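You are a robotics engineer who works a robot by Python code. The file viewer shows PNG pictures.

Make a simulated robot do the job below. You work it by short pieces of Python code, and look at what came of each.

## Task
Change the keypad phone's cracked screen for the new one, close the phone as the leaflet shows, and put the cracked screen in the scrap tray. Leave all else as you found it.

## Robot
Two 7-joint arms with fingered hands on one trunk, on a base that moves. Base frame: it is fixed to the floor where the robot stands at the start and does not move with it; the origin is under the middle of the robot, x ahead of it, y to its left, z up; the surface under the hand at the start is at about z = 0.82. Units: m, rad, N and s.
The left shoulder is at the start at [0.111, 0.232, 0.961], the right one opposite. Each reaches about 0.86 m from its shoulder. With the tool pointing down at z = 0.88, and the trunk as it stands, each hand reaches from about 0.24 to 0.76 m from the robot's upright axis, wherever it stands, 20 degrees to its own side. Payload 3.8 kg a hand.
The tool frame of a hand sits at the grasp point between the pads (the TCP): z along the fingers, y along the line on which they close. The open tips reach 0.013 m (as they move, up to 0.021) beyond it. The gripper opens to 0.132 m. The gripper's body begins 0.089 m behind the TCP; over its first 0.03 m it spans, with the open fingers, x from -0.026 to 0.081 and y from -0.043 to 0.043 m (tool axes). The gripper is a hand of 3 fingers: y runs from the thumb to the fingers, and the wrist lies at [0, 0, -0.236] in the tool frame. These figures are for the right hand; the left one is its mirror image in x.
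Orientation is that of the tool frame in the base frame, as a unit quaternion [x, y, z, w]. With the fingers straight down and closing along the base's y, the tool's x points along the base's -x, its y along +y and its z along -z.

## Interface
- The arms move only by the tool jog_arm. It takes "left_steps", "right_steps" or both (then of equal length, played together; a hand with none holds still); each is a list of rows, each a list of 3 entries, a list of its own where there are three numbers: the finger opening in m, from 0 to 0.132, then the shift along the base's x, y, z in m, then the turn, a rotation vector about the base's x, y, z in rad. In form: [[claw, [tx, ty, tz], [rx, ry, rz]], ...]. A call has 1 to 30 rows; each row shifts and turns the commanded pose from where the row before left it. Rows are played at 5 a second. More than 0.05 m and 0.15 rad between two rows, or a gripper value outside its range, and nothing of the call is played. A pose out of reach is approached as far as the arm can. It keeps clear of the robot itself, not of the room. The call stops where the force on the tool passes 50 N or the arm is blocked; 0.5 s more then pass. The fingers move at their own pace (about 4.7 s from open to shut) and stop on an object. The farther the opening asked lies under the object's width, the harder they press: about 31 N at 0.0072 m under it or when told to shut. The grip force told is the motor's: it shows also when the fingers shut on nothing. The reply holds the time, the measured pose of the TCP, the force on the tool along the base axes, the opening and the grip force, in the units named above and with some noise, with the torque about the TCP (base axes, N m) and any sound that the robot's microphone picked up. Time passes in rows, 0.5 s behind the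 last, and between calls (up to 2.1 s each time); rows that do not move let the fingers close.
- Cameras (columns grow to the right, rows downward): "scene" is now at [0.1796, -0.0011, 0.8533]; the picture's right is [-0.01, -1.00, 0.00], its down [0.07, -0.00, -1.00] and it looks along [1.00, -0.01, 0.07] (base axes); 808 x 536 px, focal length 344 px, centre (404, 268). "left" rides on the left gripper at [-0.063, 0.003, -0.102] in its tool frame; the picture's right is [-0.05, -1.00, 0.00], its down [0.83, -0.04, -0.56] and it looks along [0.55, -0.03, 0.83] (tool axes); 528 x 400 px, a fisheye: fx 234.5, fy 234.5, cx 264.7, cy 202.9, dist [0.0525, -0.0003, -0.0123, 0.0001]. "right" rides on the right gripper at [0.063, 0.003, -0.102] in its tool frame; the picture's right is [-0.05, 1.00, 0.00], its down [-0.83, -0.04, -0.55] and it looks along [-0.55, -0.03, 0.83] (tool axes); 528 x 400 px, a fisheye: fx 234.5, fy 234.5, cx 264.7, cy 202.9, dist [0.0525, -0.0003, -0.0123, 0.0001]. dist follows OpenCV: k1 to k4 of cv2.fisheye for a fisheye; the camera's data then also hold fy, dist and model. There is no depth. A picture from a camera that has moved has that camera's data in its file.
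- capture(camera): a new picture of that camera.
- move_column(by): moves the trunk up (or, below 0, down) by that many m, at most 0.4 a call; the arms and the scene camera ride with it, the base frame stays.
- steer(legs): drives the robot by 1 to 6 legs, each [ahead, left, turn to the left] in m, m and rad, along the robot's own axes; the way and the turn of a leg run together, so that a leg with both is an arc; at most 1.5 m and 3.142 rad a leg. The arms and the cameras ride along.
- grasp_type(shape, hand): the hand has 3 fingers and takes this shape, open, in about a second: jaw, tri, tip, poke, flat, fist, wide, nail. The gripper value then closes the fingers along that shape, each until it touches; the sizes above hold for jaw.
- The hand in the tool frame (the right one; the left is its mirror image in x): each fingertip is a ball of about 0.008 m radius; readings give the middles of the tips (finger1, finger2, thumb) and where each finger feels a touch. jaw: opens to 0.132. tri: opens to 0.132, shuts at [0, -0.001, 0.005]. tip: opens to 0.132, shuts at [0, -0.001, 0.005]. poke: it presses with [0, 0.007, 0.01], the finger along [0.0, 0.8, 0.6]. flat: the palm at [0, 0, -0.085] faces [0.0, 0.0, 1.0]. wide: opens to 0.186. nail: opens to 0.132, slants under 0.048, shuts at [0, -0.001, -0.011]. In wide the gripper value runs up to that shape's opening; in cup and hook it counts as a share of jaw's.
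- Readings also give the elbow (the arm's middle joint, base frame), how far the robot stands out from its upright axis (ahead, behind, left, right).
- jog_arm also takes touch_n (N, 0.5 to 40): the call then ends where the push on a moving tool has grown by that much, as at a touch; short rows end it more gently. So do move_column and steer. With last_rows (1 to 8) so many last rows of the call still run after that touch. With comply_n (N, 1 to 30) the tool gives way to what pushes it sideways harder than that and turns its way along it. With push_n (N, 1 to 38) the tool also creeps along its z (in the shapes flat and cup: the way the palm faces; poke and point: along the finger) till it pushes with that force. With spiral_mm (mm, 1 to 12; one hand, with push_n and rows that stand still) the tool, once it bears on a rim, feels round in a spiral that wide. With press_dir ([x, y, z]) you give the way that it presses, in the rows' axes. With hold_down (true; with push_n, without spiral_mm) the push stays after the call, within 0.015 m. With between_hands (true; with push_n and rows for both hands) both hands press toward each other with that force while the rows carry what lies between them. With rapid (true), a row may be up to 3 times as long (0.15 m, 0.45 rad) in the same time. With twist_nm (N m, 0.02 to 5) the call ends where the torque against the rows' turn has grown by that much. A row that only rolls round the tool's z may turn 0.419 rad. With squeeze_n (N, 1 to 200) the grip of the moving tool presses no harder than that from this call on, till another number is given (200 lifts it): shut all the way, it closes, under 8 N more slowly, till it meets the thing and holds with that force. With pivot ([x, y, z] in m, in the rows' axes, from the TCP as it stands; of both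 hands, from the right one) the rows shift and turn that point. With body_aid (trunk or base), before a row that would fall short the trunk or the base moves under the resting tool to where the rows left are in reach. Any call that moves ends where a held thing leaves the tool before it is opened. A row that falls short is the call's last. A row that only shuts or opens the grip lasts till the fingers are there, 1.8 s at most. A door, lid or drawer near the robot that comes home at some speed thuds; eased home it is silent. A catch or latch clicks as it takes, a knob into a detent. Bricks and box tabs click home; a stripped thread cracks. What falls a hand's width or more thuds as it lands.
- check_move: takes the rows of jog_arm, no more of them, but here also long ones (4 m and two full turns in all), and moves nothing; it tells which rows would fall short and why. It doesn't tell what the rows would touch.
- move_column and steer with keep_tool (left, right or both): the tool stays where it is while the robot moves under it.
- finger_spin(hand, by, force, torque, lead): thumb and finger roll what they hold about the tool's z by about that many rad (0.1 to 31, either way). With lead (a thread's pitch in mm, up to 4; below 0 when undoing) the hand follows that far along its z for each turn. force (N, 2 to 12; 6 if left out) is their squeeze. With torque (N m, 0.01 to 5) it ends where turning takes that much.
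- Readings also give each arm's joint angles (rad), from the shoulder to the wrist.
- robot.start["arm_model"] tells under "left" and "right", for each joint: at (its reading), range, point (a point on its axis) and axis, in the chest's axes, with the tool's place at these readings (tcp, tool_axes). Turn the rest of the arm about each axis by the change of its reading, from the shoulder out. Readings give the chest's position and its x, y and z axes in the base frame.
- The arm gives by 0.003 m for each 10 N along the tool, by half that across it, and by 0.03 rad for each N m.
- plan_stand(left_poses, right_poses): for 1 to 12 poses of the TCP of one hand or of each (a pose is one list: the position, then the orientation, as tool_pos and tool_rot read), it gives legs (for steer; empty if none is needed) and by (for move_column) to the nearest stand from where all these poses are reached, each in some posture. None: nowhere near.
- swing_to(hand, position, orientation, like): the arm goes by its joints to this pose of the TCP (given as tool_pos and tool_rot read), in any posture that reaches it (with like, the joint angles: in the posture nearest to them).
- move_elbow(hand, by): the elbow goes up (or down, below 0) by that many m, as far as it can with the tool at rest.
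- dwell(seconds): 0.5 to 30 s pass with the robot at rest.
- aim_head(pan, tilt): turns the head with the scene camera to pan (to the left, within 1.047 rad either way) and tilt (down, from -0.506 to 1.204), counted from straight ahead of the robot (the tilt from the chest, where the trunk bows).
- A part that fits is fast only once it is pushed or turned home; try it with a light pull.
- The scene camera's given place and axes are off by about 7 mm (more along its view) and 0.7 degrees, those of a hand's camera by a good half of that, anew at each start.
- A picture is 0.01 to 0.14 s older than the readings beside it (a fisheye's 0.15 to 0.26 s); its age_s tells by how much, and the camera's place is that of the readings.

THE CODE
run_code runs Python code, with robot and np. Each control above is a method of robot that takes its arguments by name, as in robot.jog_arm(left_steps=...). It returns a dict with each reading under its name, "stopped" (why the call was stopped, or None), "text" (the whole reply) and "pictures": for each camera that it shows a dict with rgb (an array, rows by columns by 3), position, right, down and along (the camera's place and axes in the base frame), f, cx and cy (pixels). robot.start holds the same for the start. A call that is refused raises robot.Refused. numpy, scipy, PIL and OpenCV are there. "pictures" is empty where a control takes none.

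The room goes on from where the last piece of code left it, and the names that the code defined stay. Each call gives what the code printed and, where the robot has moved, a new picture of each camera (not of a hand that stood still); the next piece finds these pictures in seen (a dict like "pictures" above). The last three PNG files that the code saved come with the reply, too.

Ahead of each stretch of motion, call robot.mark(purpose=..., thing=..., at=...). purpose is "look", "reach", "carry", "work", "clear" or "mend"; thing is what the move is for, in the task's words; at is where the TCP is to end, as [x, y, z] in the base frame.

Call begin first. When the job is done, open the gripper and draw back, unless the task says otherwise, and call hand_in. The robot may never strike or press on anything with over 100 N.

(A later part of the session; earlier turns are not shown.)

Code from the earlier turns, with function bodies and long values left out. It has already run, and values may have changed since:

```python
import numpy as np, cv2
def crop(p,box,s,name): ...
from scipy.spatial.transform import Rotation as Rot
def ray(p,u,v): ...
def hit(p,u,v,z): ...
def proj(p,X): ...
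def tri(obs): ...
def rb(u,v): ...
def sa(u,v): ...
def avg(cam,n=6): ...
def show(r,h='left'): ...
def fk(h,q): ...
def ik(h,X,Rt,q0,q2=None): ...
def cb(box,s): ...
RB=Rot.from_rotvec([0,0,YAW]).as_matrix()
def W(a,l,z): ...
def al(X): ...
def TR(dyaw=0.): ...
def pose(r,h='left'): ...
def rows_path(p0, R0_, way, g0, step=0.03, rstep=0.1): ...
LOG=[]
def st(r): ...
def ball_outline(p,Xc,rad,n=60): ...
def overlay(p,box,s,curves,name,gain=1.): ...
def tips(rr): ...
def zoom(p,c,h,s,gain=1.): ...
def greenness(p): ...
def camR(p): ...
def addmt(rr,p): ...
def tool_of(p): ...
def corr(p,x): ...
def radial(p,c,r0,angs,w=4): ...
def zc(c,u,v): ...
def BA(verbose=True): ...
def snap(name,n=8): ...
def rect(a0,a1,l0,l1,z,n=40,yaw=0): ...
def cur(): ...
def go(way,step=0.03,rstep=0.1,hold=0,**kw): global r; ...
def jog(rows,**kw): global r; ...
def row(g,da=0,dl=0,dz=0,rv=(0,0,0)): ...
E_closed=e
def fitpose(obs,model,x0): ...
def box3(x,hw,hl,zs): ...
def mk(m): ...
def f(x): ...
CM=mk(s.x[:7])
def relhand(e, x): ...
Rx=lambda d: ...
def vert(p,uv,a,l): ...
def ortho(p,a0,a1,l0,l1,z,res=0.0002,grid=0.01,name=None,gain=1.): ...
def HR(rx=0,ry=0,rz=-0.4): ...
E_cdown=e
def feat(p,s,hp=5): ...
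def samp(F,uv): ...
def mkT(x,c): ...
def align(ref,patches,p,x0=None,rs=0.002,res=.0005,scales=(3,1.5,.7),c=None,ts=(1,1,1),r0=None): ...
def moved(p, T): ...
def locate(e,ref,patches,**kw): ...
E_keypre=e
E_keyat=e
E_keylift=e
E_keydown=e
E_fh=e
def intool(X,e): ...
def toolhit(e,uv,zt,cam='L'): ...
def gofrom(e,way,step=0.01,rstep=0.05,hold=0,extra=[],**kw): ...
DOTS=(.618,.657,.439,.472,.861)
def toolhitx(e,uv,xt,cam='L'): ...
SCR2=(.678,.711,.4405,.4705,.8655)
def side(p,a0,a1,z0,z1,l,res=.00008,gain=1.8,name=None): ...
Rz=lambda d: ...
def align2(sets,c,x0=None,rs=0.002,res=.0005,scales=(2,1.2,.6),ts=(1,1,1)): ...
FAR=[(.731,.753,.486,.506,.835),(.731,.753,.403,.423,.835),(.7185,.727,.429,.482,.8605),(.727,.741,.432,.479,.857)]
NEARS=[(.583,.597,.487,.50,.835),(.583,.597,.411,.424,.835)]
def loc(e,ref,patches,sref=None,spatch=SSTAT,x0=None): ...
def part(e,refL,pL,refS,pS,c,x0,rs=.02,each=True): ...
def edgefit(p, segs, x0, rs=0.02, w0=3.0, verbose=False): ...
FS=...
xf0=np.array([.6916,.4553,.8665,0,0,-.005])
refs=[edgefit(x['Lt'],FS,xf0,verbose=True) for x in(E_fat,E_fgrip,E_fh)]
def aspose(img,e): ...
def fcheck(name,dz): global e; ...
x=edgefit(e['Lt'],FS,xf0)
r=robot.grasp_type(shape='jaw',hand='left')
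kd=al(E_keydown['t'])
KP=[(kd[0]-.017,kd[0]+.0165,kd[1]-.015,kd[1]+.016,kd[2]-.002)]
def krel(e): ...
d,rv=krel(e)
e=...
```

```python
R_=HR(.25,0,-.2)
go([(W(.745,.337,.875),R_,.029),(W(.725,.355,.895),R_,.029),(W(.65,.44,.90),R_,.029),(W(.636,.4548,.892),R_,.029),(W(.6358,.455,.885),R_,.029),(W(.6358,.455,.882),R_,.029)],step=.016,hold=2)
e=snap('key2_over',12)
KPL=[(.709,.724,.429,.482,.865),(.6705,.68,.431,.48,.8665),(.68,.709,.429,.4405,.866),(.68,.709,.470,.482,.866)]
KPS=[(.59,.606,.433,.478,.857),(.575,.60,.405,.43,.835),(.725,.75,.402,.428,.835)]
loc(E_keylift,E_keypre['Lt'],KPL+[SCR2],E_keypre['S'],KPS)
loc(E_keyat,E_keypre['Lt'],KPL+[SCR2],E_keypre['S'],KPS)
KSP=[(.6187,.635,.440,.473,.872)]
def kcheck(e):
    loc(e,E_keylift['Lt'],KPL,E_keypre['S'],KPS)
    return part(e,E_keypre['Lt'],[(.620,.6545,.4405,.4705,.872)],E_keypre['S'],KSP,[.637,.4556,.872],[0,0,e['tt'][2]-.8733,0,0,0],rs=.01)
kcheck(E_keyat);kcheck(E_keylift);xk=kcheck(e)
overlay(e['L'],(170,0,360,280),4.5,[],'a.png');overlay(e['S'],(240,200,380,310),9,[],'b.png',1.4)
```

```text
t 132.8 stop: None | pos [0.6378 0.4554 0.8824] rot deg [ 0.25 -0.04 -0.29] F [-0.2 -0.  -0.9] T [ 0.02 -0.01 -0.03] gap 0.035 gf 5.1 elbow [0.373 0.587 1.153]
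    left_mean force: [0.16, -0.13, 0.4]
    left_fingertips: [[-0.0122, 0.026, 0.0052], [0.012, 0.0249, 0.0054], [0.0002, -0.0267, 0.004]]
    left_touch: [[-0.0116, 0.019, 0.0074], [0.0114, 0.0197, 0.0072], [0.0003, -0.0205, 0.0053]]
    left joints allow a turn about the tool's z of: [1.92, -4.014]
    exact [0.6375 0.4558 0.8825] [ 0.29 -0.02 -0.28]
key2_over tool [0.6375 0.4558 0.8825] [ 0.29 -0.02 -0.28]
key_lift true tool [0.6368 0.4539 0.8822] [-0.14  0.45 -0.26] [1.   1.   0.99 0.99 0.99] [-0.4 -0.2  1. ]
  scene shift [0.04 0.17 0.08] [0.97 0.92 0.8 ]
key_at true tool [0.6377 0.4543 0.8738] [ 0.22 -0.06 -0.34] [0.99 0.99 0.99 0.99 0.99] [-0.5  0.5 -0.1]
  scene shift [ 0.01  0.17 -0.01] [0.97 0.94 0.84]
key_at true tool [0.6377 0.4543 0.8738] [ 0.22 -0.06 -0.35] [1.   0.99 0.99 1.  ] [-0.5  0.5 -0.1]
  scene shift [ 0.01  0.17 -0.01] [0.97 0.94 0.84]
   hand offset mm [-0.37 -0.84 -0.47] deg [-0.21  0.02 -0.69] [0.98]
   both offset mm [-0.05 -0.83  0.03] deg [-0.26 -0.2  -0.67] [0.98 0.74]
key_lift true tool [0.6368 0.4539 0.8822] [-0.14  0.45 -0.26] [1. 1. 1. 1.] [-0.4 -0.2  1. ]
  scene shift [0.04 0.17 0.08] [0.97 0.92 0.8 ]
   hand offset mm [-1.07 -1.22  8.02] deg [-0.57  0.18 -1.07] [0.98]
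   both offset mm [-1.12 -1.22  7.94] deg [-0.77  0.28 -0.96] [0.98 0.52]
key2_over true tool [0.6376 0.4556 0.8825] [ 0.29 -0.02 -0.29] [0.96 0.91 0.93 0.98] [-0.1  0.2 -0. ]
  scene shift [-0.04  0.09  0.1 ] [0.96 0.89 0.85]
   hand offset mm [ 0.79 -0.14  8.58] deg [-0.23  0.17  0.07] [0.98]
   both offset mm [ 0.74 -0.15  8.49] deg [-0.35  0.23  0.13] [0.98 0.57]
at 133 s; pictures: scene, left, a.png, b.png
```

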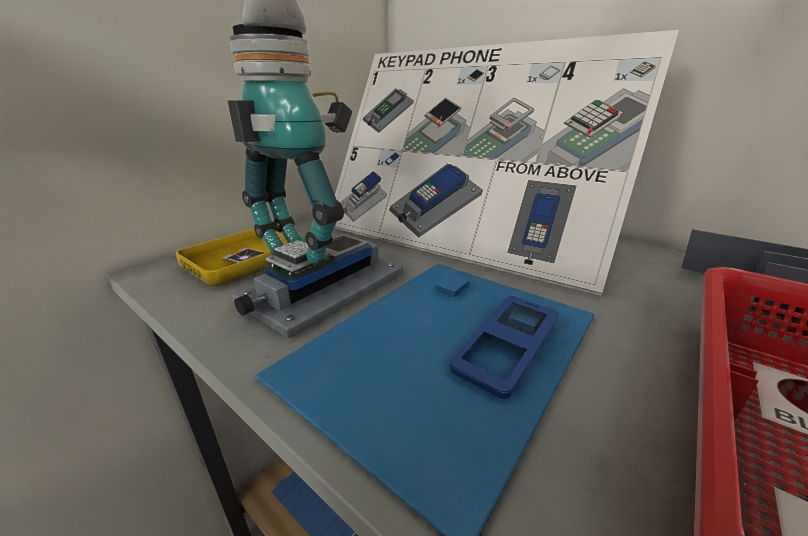

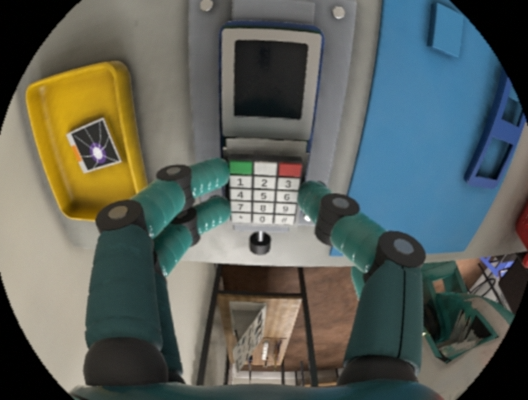

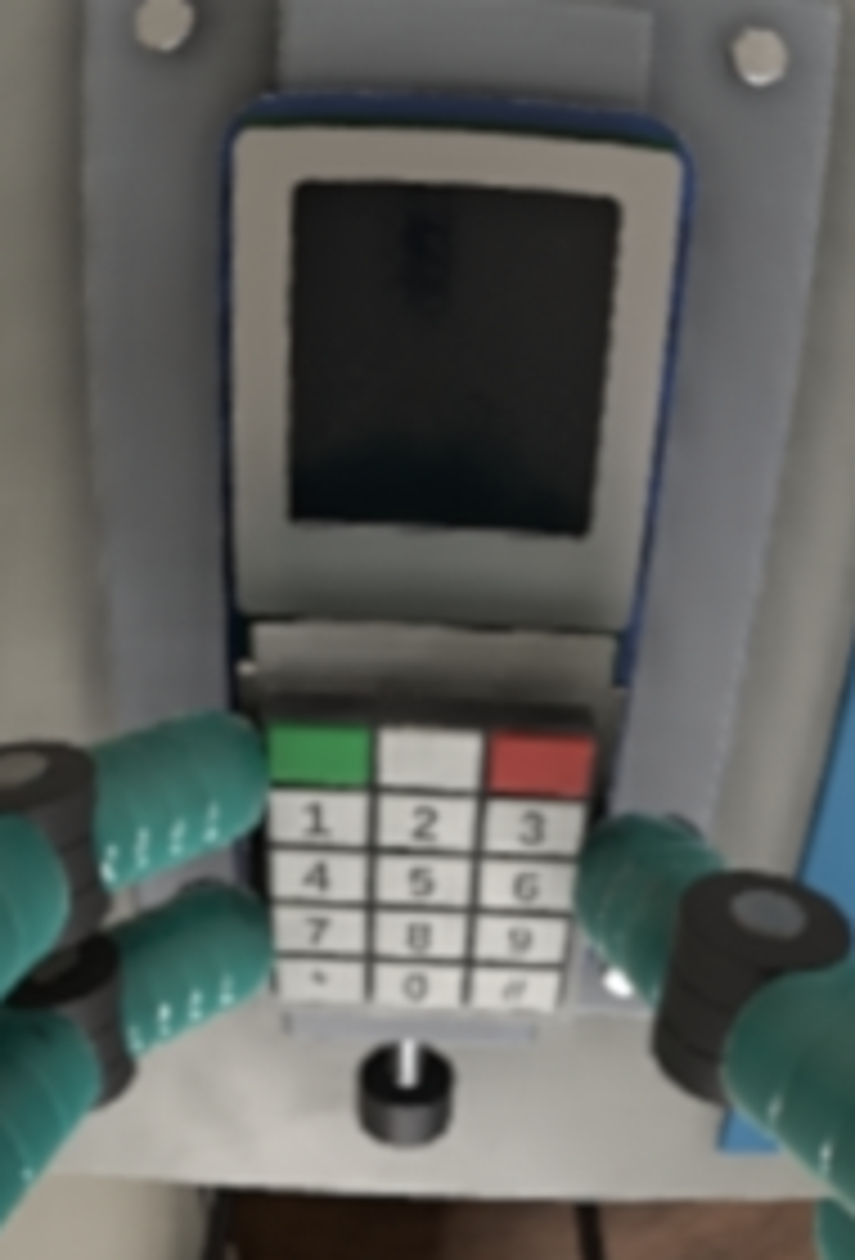

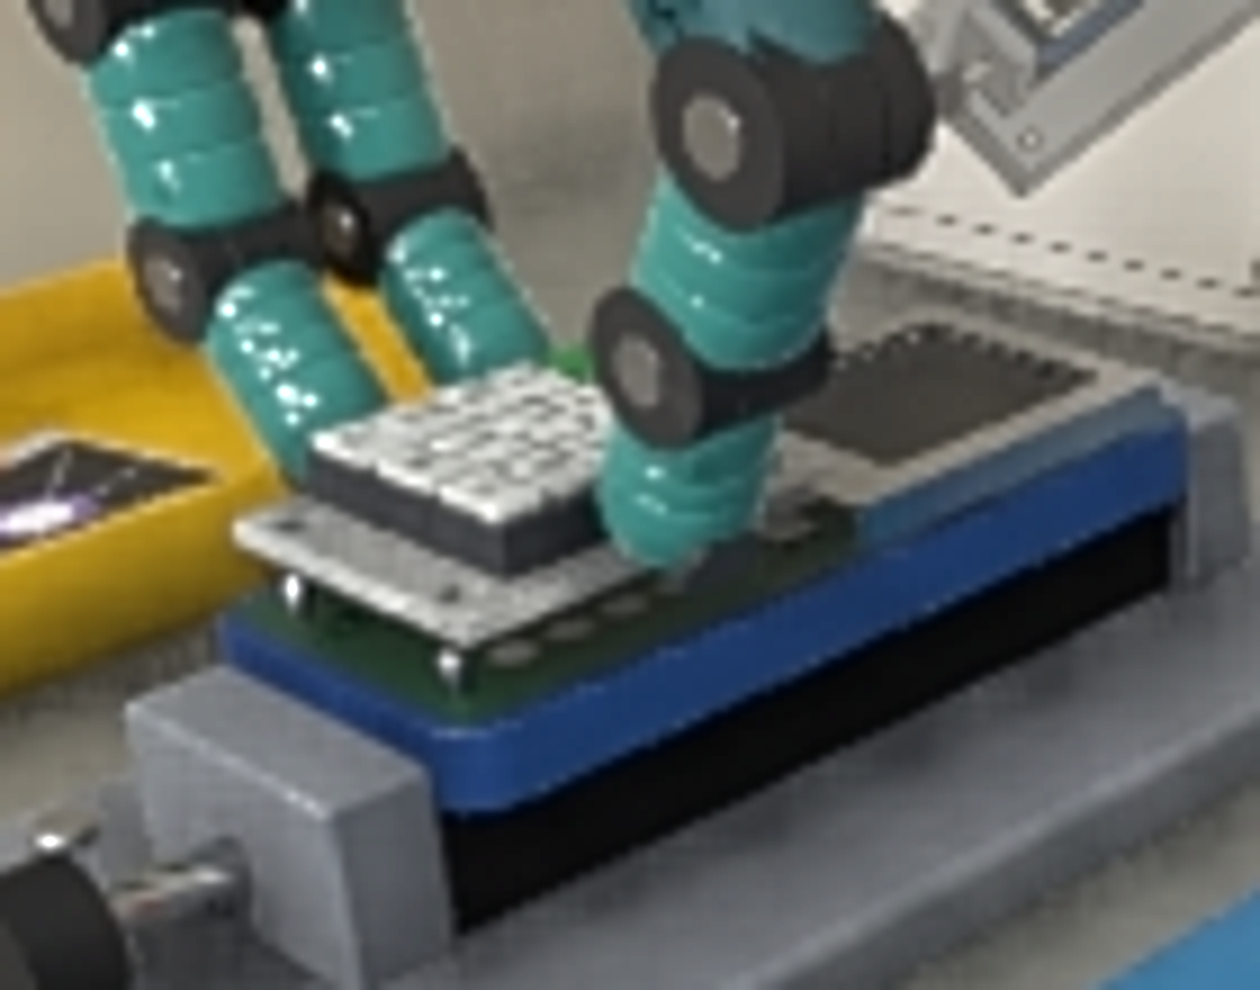

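```python
jog([row(.029,-.0003,.00003,-.0009)]*3+[row(.029)],touch_n=2)
e=snap('key2_over2',12);xk=kcheck(e)
```

```text
t 133.8 stop: None | pos [0.6361 0.4558 0.8807] rot deg [ 0.25 -0.04 -0.29] F [ 0.8 -0.1  0.5] T [-0.02 -0.02  0.01] gap 0.035 gf 5.3 elbow [0.372 0.586 1.154]
    left_fingertips: [[-0.0122, 0.026, 0.0052], [0.012, 0.0249, 0.0054], [0.0002, -0.0267, 0.004]]
    left_touch: [[-0.0121, 0.0188, 0.006], [0.0125, 0.0197, 0.0068], [-0.0003, -0.02, 0.0068]]
    left joints allow a turn about the tool's z of: [1.92, -4.014]
    exact [0.6368 0.4553 0.8802] [ 0.37 -0.   -0.25]
key2_over2 tool [0.6368 0.4553 0.8802] [ 0.37 -0.   -0.25]
key2_over2 true tool [0.6371 0.4553 0.8804] [ 0.37 -0.   -0.26] [0.96 0.9  0.93 0.98] [-0.3  0.  -0.2]
  scene shift [0.01 0.03 0.11] [0.96 0.89 0.85]
   hand offset mm [ 0.31 -0.4   6.5 ] deg [-0.19  0.18  0.11] [0.98]
   both offset mm [ 0.25 -0.42  6.39] deg [-0.27  0.16  0.19] [0.98 0.57]
at 134 s; pictures: scene
```

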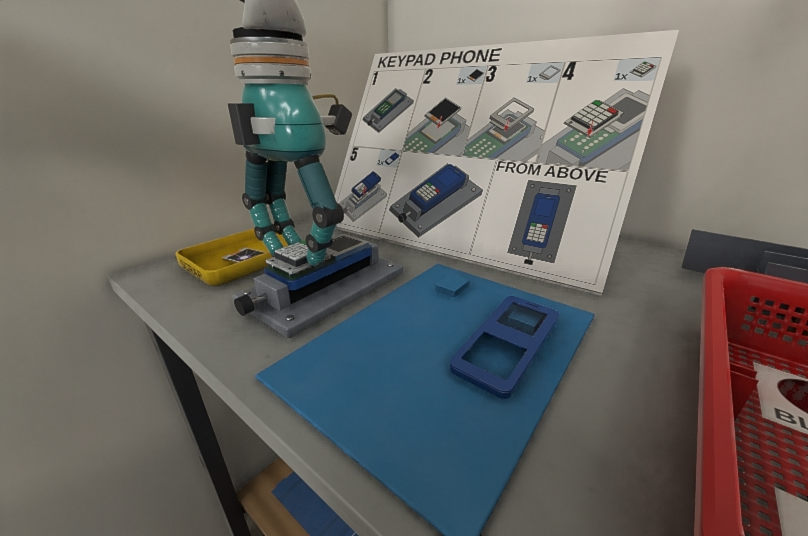

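```python
import inspect
st(r)
e=snap('k5',3); kcheck(e)
```

```text
t 133.8 stop: None | pos [0.6361 0.4558 0.8807] rot deg [ 0.25 -0.04 -0.29] F [ 0.8 -0.1  0.5] T [-0.02 -0.02  0.01] gap 0.035 gf 5.3 elbow [0.372 0.586 1.154]
    left_fingertips: [[-0.0122, 0.026, 0.0052], [0.012, 0.0249, 0.0054], [0.0002, -0.0267, 0.004]]
    left_touch: [[-0.0121, 0.0188, 0.006], [0.0125, 0.0197, 0.0068], [-0.0003, -0.02, 0.0068]]
    left joints allow a turn about the tool's z of: [1.92, -4.014]
k5 tool [0.6368 0.4553 0.8802] [ 0.37 -0.   -0.25]
k5 true tool [0.6371 0.4553 0.8804] [ 0.37 -0.   -0.26] [0.96 0.91 0.93 0.98] [-0.3  0.  -0.2]
  scene shift [0.01 0.03 0.11] [0.96 0.89 0.85]
   hand offset mm [ 0.31 -0.41  6.5 ] deg [-0.18  0.18  0.11] [0.98]
   both offset mm [ 0.25 -0.42  6.39] deg [-0.27  0.16  0.19] [0.98 0.57]
at 134 s; pictures: none, as the robot has not moved
```

```python
robot.mark(purpose='carry',thing='keypad',at=W(.6368,.4557,.8737).tolist())
rows=[row(.029,-.00025,.0004,-.0005)]+[row(.029,0,0,-.0007)]*9
jog(rows,touch_n=2.,squeeze_n=5)
e=snap('k6',4); x=kcheck(e)
overlay(e['S'],(250,190,390,300),7,[],'s.png',1.3)
overlay(e['L'],(130,10,410,290),3,[],'l.png',1.3)
```

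```text
t 136.1 stop: stopped in row 9 (left hand): the force on the tool changed by as much as was asked; the commanded pose now lies on the row's line, as far along as the tool got | pos [0.636  0.4542 0.8739] rot deg [ 0.25 -0.04 -0.29] F [0.3 1.5 0.2] T [-0.01  0.02  0.01] gap 0.035 gf 4.8 elbow [0.372 0.59  1.153]
    left_fingertips: [[-0.0122, 0.026, 0.0052], [0.012, 0.0249, 0.0054], [0.0002, -0.0267, 0.004]]
    left_touch: [[-0.012, 0.0191, 0.0081], [0.0117, 0.0191, 0.0067], [0.0001, -0.0192, 0.0063]]
    left joints allow a turn about the tool's z of: [1.92, -4.014]
    stopped in row 9 (left hand): the force on the tool changed by as much as was asked; the commanded pose now lies on the row's line, as far along as the tool got
    exact [0.6368 0.4557 0.8737] [ 0.29  0.08 -0.26]
k6 tool [0.6368 0.4557 0.8737] [ 0.29  0.08 -0.26]
k6 true tool [0.6367 0.4555 0.8741] [ 0.29  0.08 -0.26] [0.96 0.9  0.93 0.98] [ 0.   0.2 -0.5]
  scene shift [-0.05  0.01  0.09] [0.97 0.89 0.86]
   hand offset mm [-0.25 -0.27  0.07] deg [-0.15  0.23  0.04] [0.97]
   both offset mm [-0.27 -0.28  0.03] deg [-0.31  0.32  0.12] [0.97 0.57]
at 136 s; pictures: scene, left, s.png, l.png
```

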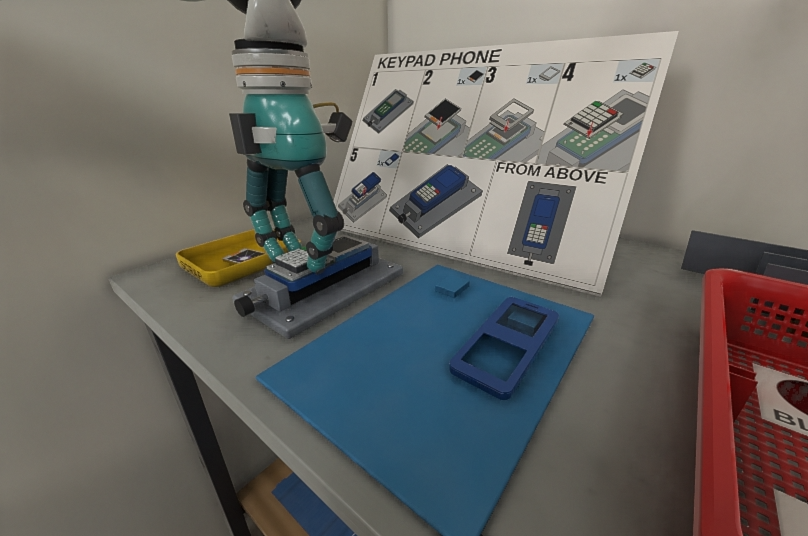

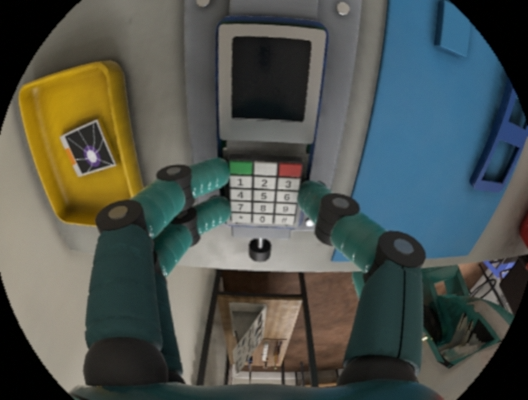

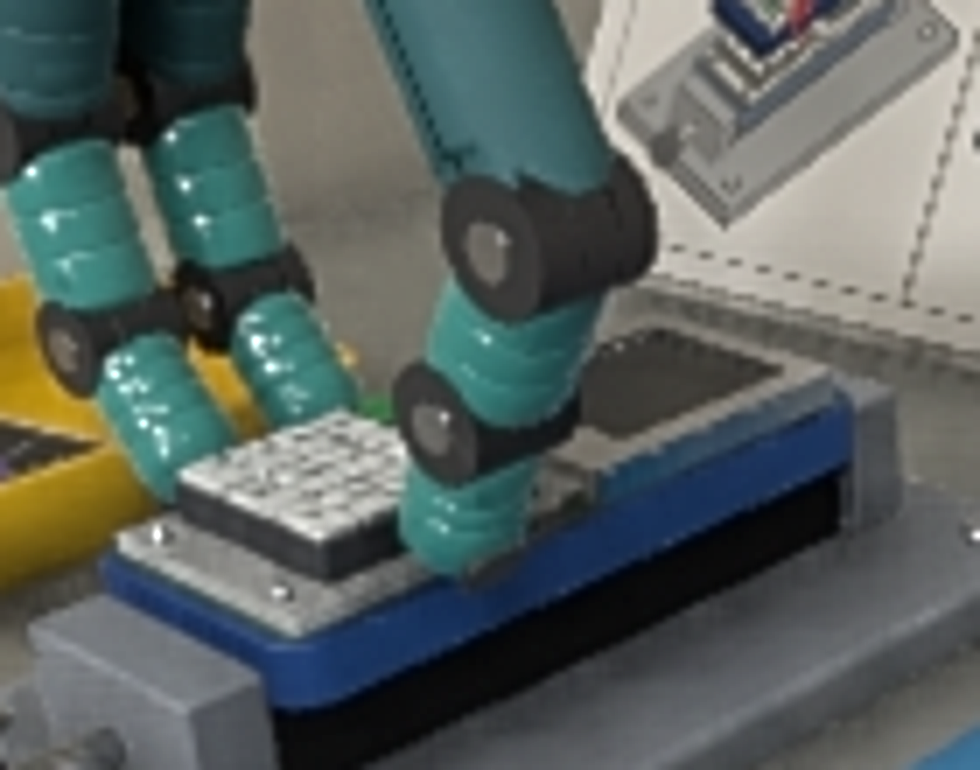

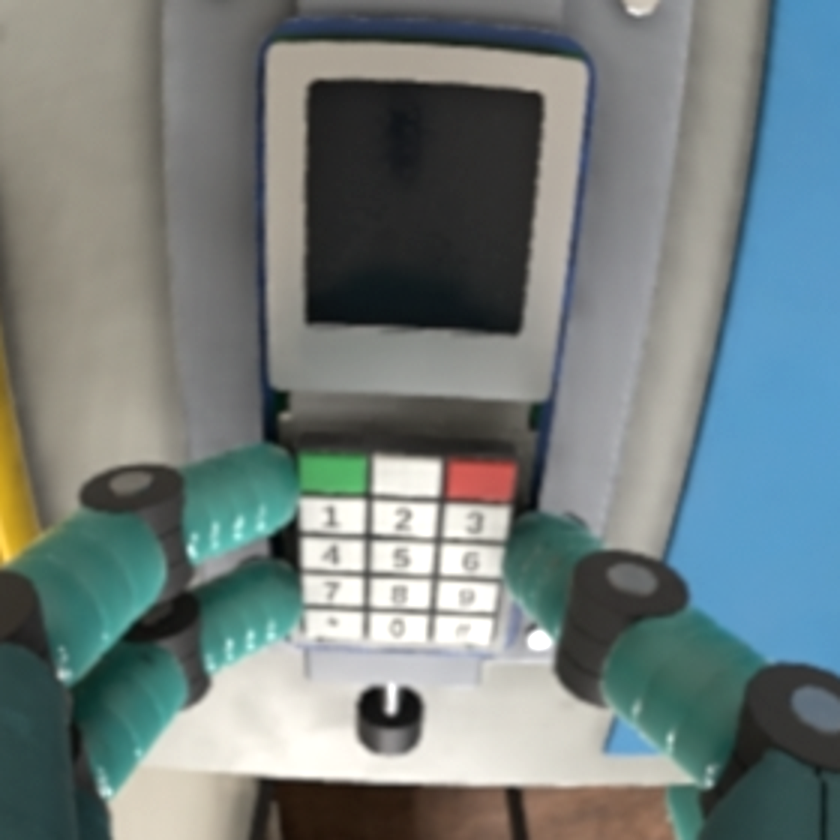

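```python
overlay(E_keypre['S'],(255,235,335,290),12,[],'a.png',1.3)
e=snap('k7',8); x=kcheck(e)
overlay(e['S'],(255,235,335,290),12,[],'b.png',1.3)
overlay(E_closed['S'],(250,190,390,300),7,[],'c.png',1.3)
```

```text
k7 tool [0.6368 0.4557 0.8737] [ 0.29  0.08 -0.26]
k7 true tool [0.6367 0.4555 0.8741] [ 0.29  0.08 -0.26] [0.96 0.91 0.93 0.98] [ 0.   0.2 -0.5]
  scene shift [-0.05  0.02  0.09] [0.97 0.89 0.86]
   hand offset mm [-0.25 -0.27  0.06] deg [-0.15  0.23  0.04] [0.97]
   both offset mm [-0.27 -0.28  0.02] deg [-0.31  0.32  0.11] [0.97 0.57]
at 136 s; pictures: a.png, b.png, c.png
```

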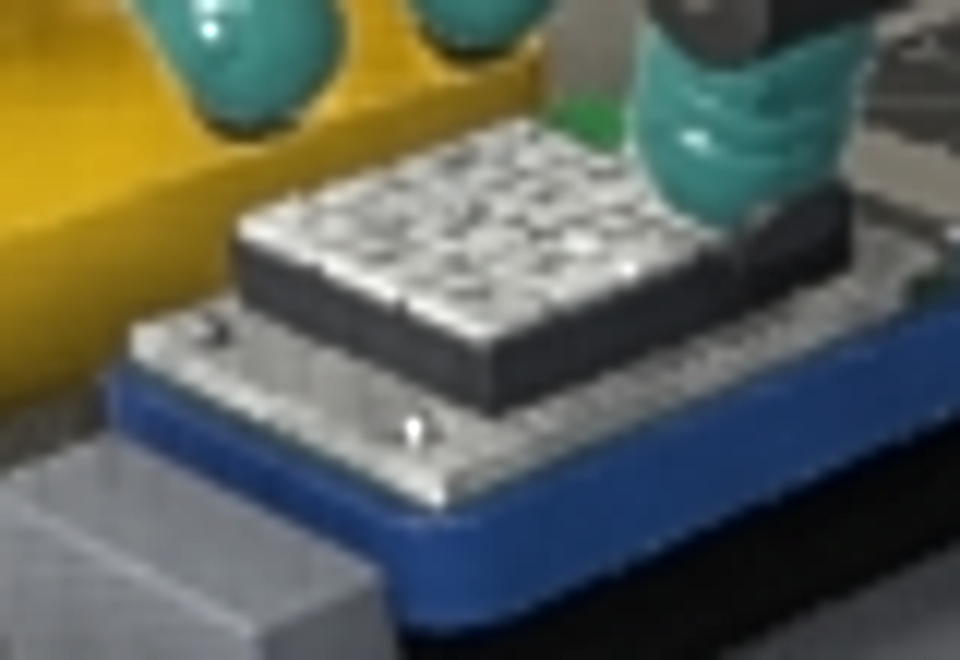

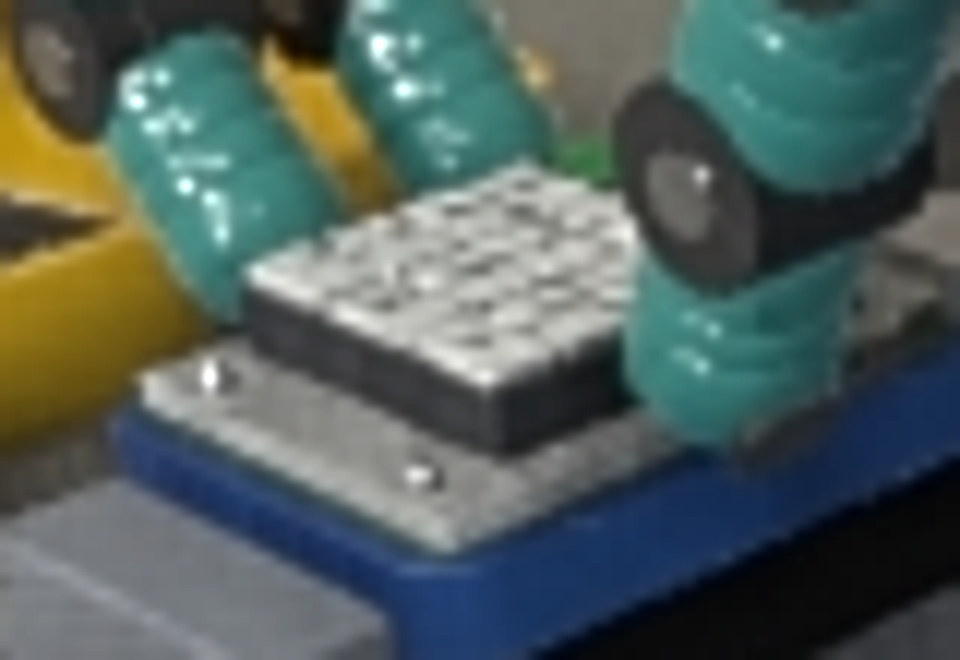

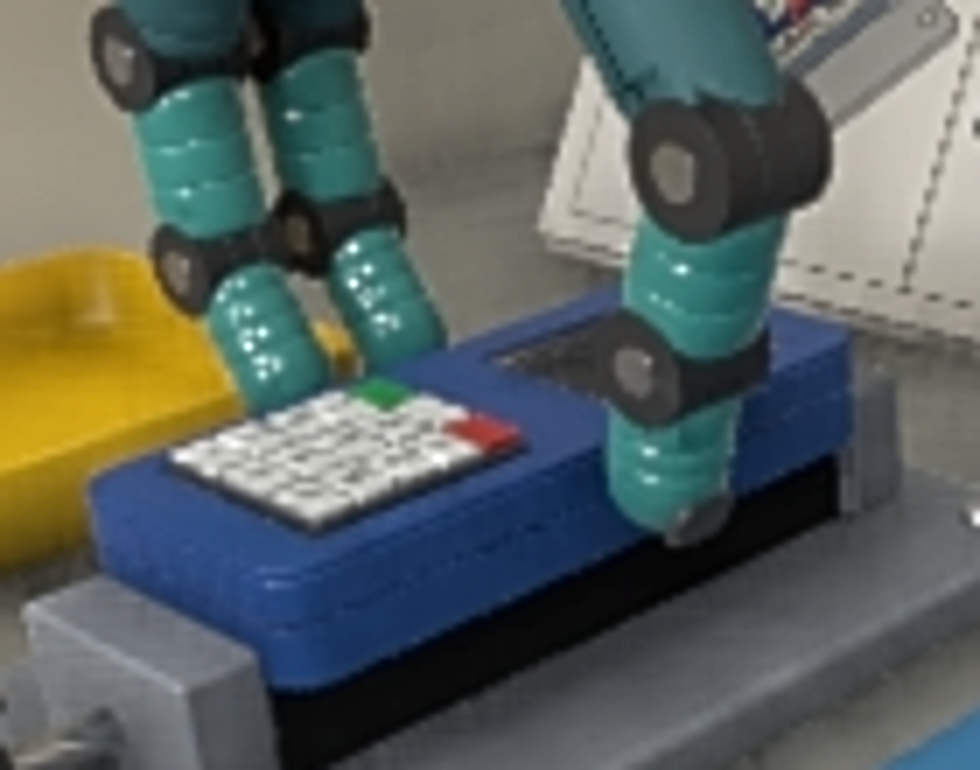

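```python
robot.mark(purpose='clear',thing='keypad',at=W(.6368,.4557,.899).tolist())
rows=[row(.044),row(.046,0,0,.004),row(.05,0,0,.009),row(.055,0,0,.008),row(.058,0,0,.004)]
jog(rows)
e=snap('k8',6); E_keyfin=e
loc(e,E_keypre['Lt'],KPL,E_keypre['S'],KPS)
x=part(e,E_keypre['Lt'],[(.620,.6545,.4405,.4705,.872)],E_keypre['S'],KSP,[.637,.4556,.872],np.zeros(6))
overlay(e['S'],(250,190,390,300),7,[],'s.png',1.3)
overlay(e['S'],(430,280,580,410),7,[],'c.png',1.3)
overlay(e['L'],(130,10,410,290),3,[],'l.png',1.3)
```

```text
t 138.1 stop: None | pos [0.6369 0.4545 0.9006] rot deg [ 0.14 -0.07 -0.29] F [-0.2 -0.6  0. ] T [ 0.    0.01 -0.01] gap 0.0574 gf 0.1 elbow [0.369 0.586 1.168]
    left_fingertips: [[-0.0118, 0.0356, 0.0054], [0.0123, 0.0359, 0.0048], [0.0, -0.0377, 0.0033]]
    left joints allow a turn about the tool's z of: [1.92, -4.014]
    exact [0.6362 0.4559 0.9005] [ 0.34  0.1  -0.21]
k8 tool [0.6362 0.4559 0.9005] [ 0.34  0.1  -0.21]
k8 true tool [0.6367 0.4552 0.8991] [ 0.34  0.1  -0.21] [0.95 0.91 0.92 0.98] [-0.6  0.7  1.4]
  scene shift [-0.02  0.02  0.11] [0.97 0.9  0.87]
   hand offset mm [-0.23 -0.37  0.49] deg [0.13 0.21 0.25] [0.97]
   both offset mm [-0.42 -0.4   0.05] deg [-0.19  0.27  0.42] [0.97 0.66]
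at 138 s; pictures: scene, left, s.png, c.png, l.png
```

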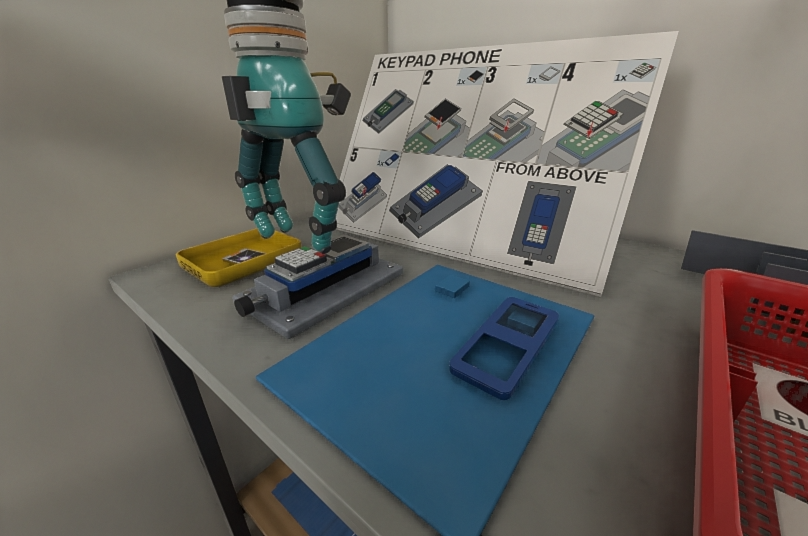

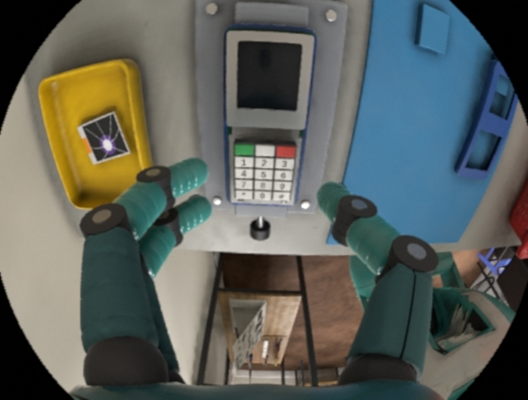

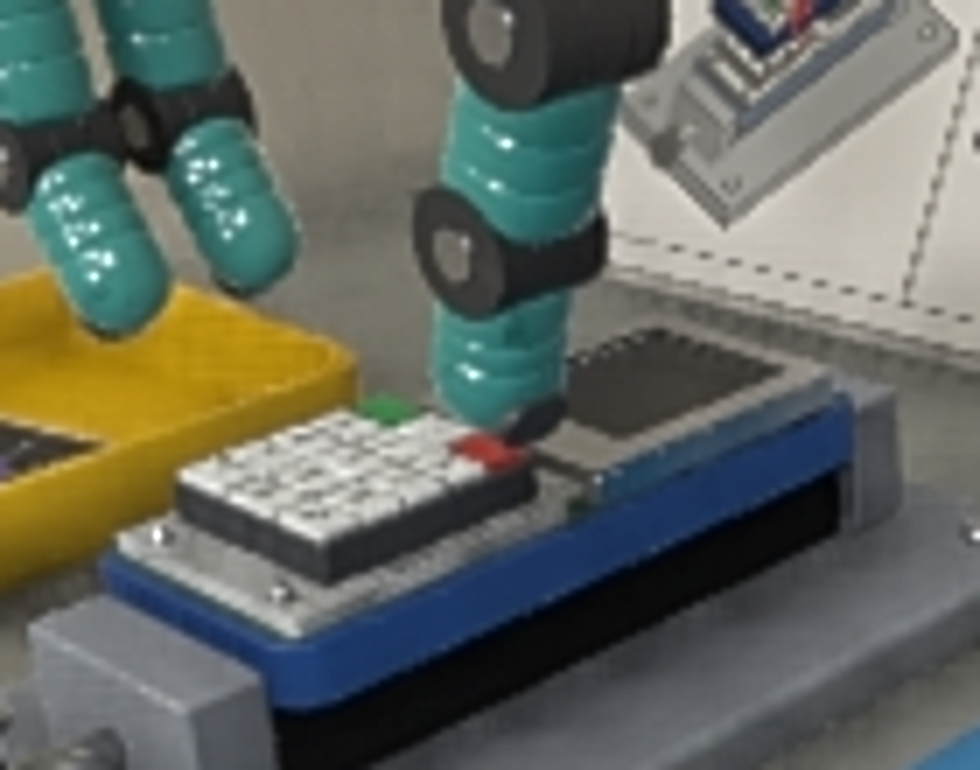

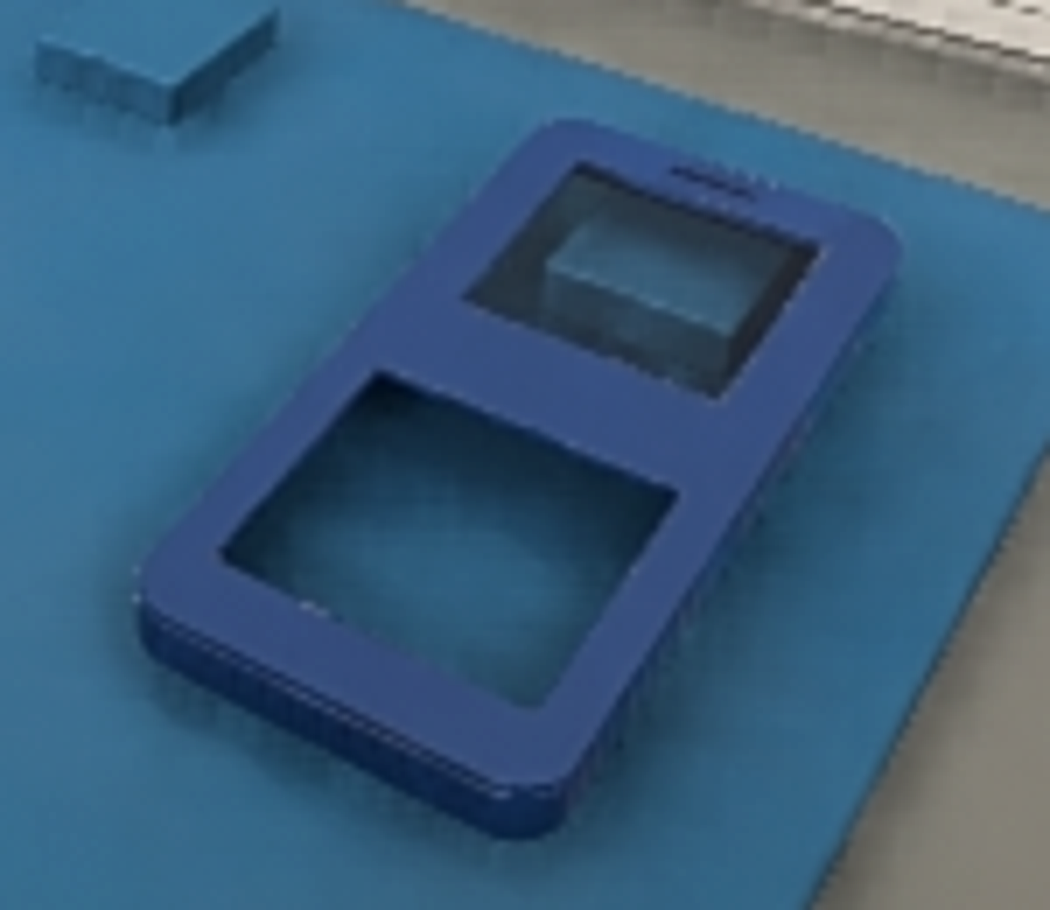

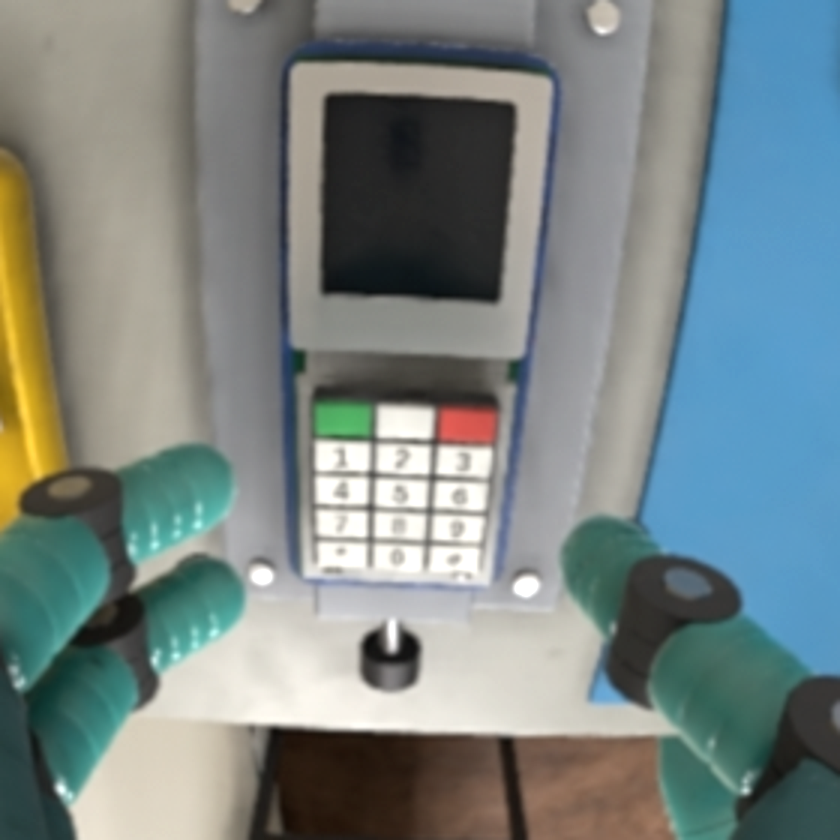

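```python
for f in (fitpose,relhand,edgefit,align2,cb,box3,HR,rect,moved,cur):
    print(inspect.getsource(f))
print(CM); print(FAR,NEARS,KPS,KPL)
print([ (x['name'],al(x['t']).round(4).tolist()) for x in LOG][:16])
```

```text
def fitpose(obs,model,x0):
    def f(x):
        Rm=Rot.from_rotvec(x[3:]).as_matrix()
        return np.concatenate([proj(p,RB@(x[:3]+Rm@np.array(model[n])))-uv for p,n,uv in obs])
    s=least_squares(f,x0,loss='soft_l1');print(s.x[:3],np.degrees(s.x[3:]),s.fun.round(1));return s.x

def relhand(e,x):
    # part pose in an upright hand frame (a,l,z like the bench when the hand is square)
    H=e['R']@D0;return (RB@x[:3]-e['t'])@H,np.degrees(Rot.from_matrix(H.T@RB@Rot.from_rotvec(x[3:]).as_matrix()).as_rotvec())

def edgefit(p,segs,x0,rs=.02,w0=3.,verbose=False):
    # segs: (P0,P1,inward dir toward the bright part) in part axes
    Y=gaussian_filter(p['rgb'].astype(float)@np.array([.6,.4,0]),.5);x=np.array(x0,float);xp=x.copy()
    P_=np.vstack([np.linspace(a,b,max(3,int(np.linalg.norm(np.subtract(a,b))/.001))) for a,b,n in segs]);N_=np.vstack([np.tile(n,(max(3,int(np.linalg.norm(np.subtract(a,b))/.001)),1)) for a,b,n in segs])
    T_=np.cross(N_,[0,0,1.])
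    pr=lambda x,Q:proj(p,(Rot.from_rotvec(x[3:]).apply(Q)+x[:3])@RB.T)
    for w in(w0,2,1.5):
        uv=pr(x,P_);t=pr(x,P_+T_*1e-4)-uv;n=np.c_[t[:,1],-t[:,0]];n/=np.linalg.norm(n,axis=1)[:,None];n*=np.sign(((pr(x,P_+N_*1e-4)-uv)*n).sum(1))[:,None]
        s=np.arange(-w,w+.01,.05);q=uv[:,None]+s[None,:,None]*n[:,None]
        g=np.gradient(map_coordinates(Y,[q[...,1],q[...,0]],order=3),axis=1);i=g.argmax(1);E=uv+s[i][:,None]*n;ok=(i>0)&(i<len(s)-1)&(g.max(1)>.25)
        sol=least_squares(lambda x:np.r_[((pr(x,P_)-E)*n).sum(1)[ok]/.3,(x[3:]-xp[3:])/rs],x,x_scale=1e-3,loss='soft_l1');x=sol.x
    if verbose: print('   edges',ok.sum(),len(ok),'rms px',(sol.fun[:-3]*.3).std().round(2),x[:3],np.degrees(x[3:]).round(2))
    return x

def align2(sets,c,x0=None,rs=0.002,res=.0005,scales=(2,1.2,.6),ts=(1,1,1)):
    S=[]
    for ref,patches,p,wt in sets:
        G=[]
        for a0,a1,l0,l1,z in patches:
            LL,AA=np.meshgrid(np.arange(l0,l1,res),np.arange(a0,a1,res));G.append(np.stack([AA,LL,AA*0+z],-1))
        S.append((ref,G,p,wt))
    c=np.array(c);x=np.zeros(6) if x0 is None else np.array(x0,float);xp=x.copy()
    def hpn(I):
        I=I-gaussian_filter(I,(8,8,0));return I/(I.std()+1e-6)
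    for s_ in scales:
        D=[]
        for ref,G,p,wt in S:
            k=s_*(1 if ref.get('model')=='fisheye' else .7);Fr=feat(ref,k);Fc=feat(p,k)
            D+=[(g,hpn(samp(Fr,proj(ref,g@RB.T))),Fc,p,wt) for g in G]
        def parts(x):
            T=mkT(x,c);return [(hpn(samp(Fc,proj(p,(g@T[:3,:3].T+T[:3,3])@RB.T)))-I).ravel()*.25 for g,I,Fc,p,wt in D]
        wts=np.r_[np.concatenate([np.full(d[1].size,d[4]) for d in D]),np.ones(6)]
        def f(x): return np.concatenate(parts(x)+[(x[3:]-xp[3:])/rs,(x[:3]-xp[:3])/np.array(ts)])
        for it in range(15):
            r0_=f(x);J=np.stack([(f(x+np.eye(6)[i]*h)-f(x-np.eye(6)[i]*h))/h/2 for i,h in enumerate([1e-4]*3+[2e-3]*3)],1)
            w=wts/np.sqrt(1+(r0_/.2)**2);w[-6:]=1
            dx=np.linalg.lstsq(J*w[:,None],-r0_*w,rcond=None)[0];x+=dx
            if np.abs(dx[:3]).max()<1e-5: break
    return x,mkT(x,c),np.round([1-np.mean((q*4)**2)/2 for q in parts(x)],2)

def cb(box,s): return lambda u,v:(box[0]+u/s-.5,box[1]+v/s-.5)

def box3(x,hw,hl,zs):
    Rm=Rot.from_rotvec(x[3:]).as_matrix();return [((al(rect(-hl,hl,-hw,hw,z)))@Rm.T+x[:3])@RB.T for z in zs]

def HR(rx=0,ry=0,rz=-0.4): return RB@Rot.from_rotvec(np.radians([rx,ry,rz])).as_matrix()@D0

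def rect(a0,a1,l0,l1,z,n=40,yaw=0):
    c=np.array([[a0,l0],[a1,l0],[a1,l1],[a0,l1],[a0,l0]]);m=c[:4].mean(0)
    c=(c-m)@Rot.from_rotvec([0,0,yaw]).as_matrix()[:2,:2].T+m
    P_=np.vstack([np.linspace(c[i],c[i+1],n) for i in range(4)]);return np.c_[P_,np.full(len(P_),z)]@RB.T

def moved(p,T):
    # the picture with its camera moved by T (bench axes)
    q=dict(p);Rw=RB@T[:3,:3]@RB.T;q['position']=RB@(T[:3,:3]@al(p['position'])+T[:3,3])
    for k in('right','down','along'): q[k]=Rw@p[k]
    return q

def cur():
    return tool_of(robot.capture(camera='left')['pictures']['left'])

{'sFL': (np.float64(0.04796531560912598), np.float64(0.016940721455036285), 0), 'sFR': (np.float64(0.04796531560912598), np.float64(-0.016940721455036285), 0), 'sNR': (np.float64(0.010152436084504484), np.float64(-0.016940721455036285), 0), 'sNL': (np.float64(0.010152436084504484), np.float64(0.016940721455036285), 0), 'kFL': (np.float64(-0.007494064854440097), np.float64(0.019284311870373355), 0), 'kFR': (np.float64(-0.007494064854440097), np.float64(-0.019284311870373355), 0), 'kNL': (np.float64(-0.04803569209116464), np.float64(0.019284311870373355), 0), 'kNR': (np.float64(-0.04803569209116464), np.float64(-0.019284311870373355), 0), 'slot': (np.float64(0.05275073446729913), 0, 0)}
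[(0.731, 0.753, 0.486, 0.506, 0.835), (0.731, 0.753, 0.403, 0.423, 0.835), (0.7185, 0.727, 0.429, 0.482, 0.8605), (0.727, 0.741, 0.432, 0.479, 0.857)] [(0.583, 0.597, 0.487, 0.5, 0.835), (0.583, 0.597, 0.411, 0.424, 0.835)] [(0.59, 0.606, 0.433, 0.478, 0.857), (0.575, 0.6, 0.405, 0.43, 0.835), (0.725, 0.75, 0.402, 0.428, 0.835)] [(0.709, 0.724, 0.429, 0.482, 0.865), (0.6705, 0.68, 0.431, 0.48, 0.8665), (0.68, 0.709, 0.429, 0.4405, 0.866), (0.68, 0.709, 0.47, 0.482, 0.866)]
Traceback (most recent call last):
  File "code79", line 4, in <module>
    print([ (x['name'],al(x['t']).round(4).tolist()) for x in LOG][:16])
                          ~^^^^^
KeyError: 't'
at 138 s; pictures: none, as the robot has not moved
```

```python
e=E_keyfin
c=cb((430,280),7)
pts=dict(sFL=(575,161),sFR=(826,245),sNR=(722,401),sNL=(462,299),kFL=(378,369),kFR=(682,492),kNL=(217,556),kNR=(535,716),slot=(714,182))
obs=[(e['St'],n,np.array(c(*uv))) for n,uv in pts.items()]
xc=fitpose(obs,CM,[.689,.2435,.8365,0,-.05,0])
overlay(e['St'],(430,280,580,410),7,box3(xc,.0252,.0582,[0,-.009]),'c.png',1.3)
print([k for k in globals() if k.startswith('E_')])
for k in ('E_closed','E_cgrip','E_cdown','E_cleft'):
    E=globals()[k];print(k,al(E['t']),np.degrees(al(Rot.from_matrix(E['R']@TR().T).as_rotvec())).round(2),E['r'].get('left_fingertips'),E['r'].get('left_touch'))
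overlay(E_cdown['L'],(130,10,410,290),3,[],'l.png',1.3)
overlay(E_cdown['S'],(410,270,600,420),5,[],'s.png',1.3)
print(np.degrees(al(Rot.from_matrix(HR(0,0)@TR().T).as_rotvec())))
```

```text
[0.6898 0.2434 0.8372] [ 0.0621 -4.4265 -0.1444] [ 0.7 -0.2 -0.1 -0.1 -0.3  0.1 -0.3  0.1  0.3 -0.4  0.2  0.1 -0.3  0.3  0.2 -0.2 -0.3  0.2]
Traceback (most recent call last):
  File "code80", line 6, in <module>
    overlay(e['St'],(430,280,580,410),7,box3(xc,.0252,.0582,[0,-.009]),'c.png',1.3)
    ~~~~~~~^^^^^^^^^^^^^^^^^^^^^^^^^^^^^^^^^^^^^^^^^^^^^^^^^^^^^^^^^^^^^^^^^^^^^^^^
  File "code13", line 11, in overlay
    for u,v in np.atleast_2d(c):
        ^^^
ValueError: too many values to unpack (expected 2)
at 138 s; pictures: none, as the robot has not moved
```

```python
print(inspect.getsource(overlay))
PC=lambda p,cs:[proj(p,c_) for c_ in cs]
overlay(e['St'],(430,280,580,410),7,PC(e['St'],box3(xc,.0252,.0582,[0,-.009])),'c.png',1.3)
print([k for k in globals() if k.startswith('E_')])
for k in ('E_closed','E_cgrip','E_cdown','E_cleft'):
    E=globals()[k];print(k,al(E['t']),np.degrees(al(Rot.from_matrix(E['R']@TR().T).as_rotvec())).round(2),E['r'].get('left_fingertips'),E['r'].get('left_touch'))
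overlay(E_cdown['L'],(130,10,410,290),3,PC(E_cdown['L'],box3(xc,.0252,.0582,[0])),'l.png',1.3)
overlay(E_cdown['S'],(410,270,600,420),5,[],'s.png',1.3)
print(np.degrees(al(Rot.from_matrix(HR(0,0)@TR().T).as_rotvec())))
```

```text
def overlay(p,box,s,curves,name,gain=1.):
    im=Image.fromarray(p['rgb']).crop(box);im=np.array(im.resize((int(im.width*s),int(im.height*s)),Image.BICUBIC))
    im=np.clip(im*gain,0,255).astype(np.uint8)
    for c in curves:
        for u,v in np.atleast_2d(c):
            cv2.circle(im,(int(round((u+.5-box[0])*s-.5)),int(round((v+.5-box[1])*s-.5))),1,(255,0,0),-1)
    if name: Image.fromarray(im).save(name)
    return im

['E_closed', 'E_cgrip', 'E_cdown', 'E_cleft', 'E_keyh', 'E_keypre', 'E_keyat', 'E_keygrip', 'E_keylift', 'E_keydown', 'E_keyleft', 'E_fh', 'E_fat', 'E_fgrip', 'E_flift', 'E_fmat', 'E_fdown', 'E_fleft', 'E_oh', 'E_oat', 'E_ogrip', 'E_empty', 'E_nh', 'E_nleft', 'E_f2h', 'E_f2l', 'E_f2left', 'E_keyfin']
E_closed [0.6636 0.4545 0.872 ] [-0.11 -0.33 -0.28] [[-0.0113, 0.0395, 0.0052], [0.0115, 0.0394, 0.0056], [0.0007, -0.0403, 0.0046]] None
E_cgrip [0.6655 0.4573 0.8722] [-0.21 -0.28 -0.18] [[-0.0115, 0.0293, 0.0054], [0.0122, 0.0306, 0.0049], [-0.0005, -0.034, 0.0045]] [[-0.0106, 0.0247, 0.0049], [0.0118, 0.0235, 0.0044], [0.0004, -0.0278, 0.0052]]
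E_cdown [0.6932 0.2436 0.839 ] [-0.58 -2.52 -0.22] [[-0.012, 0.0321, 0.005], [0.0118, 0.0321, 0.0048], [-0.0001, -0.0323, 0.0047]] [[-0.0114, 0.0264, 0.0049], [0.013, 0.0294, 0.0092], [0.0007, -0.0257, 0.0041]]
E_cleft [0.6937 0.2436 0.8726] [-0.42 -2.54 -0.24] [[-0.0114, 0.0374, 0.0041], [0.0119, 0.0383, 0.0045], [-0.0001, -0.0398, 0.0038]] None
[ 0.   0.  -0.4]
at 138 s; pictures: c.png, l.png, s.png
```

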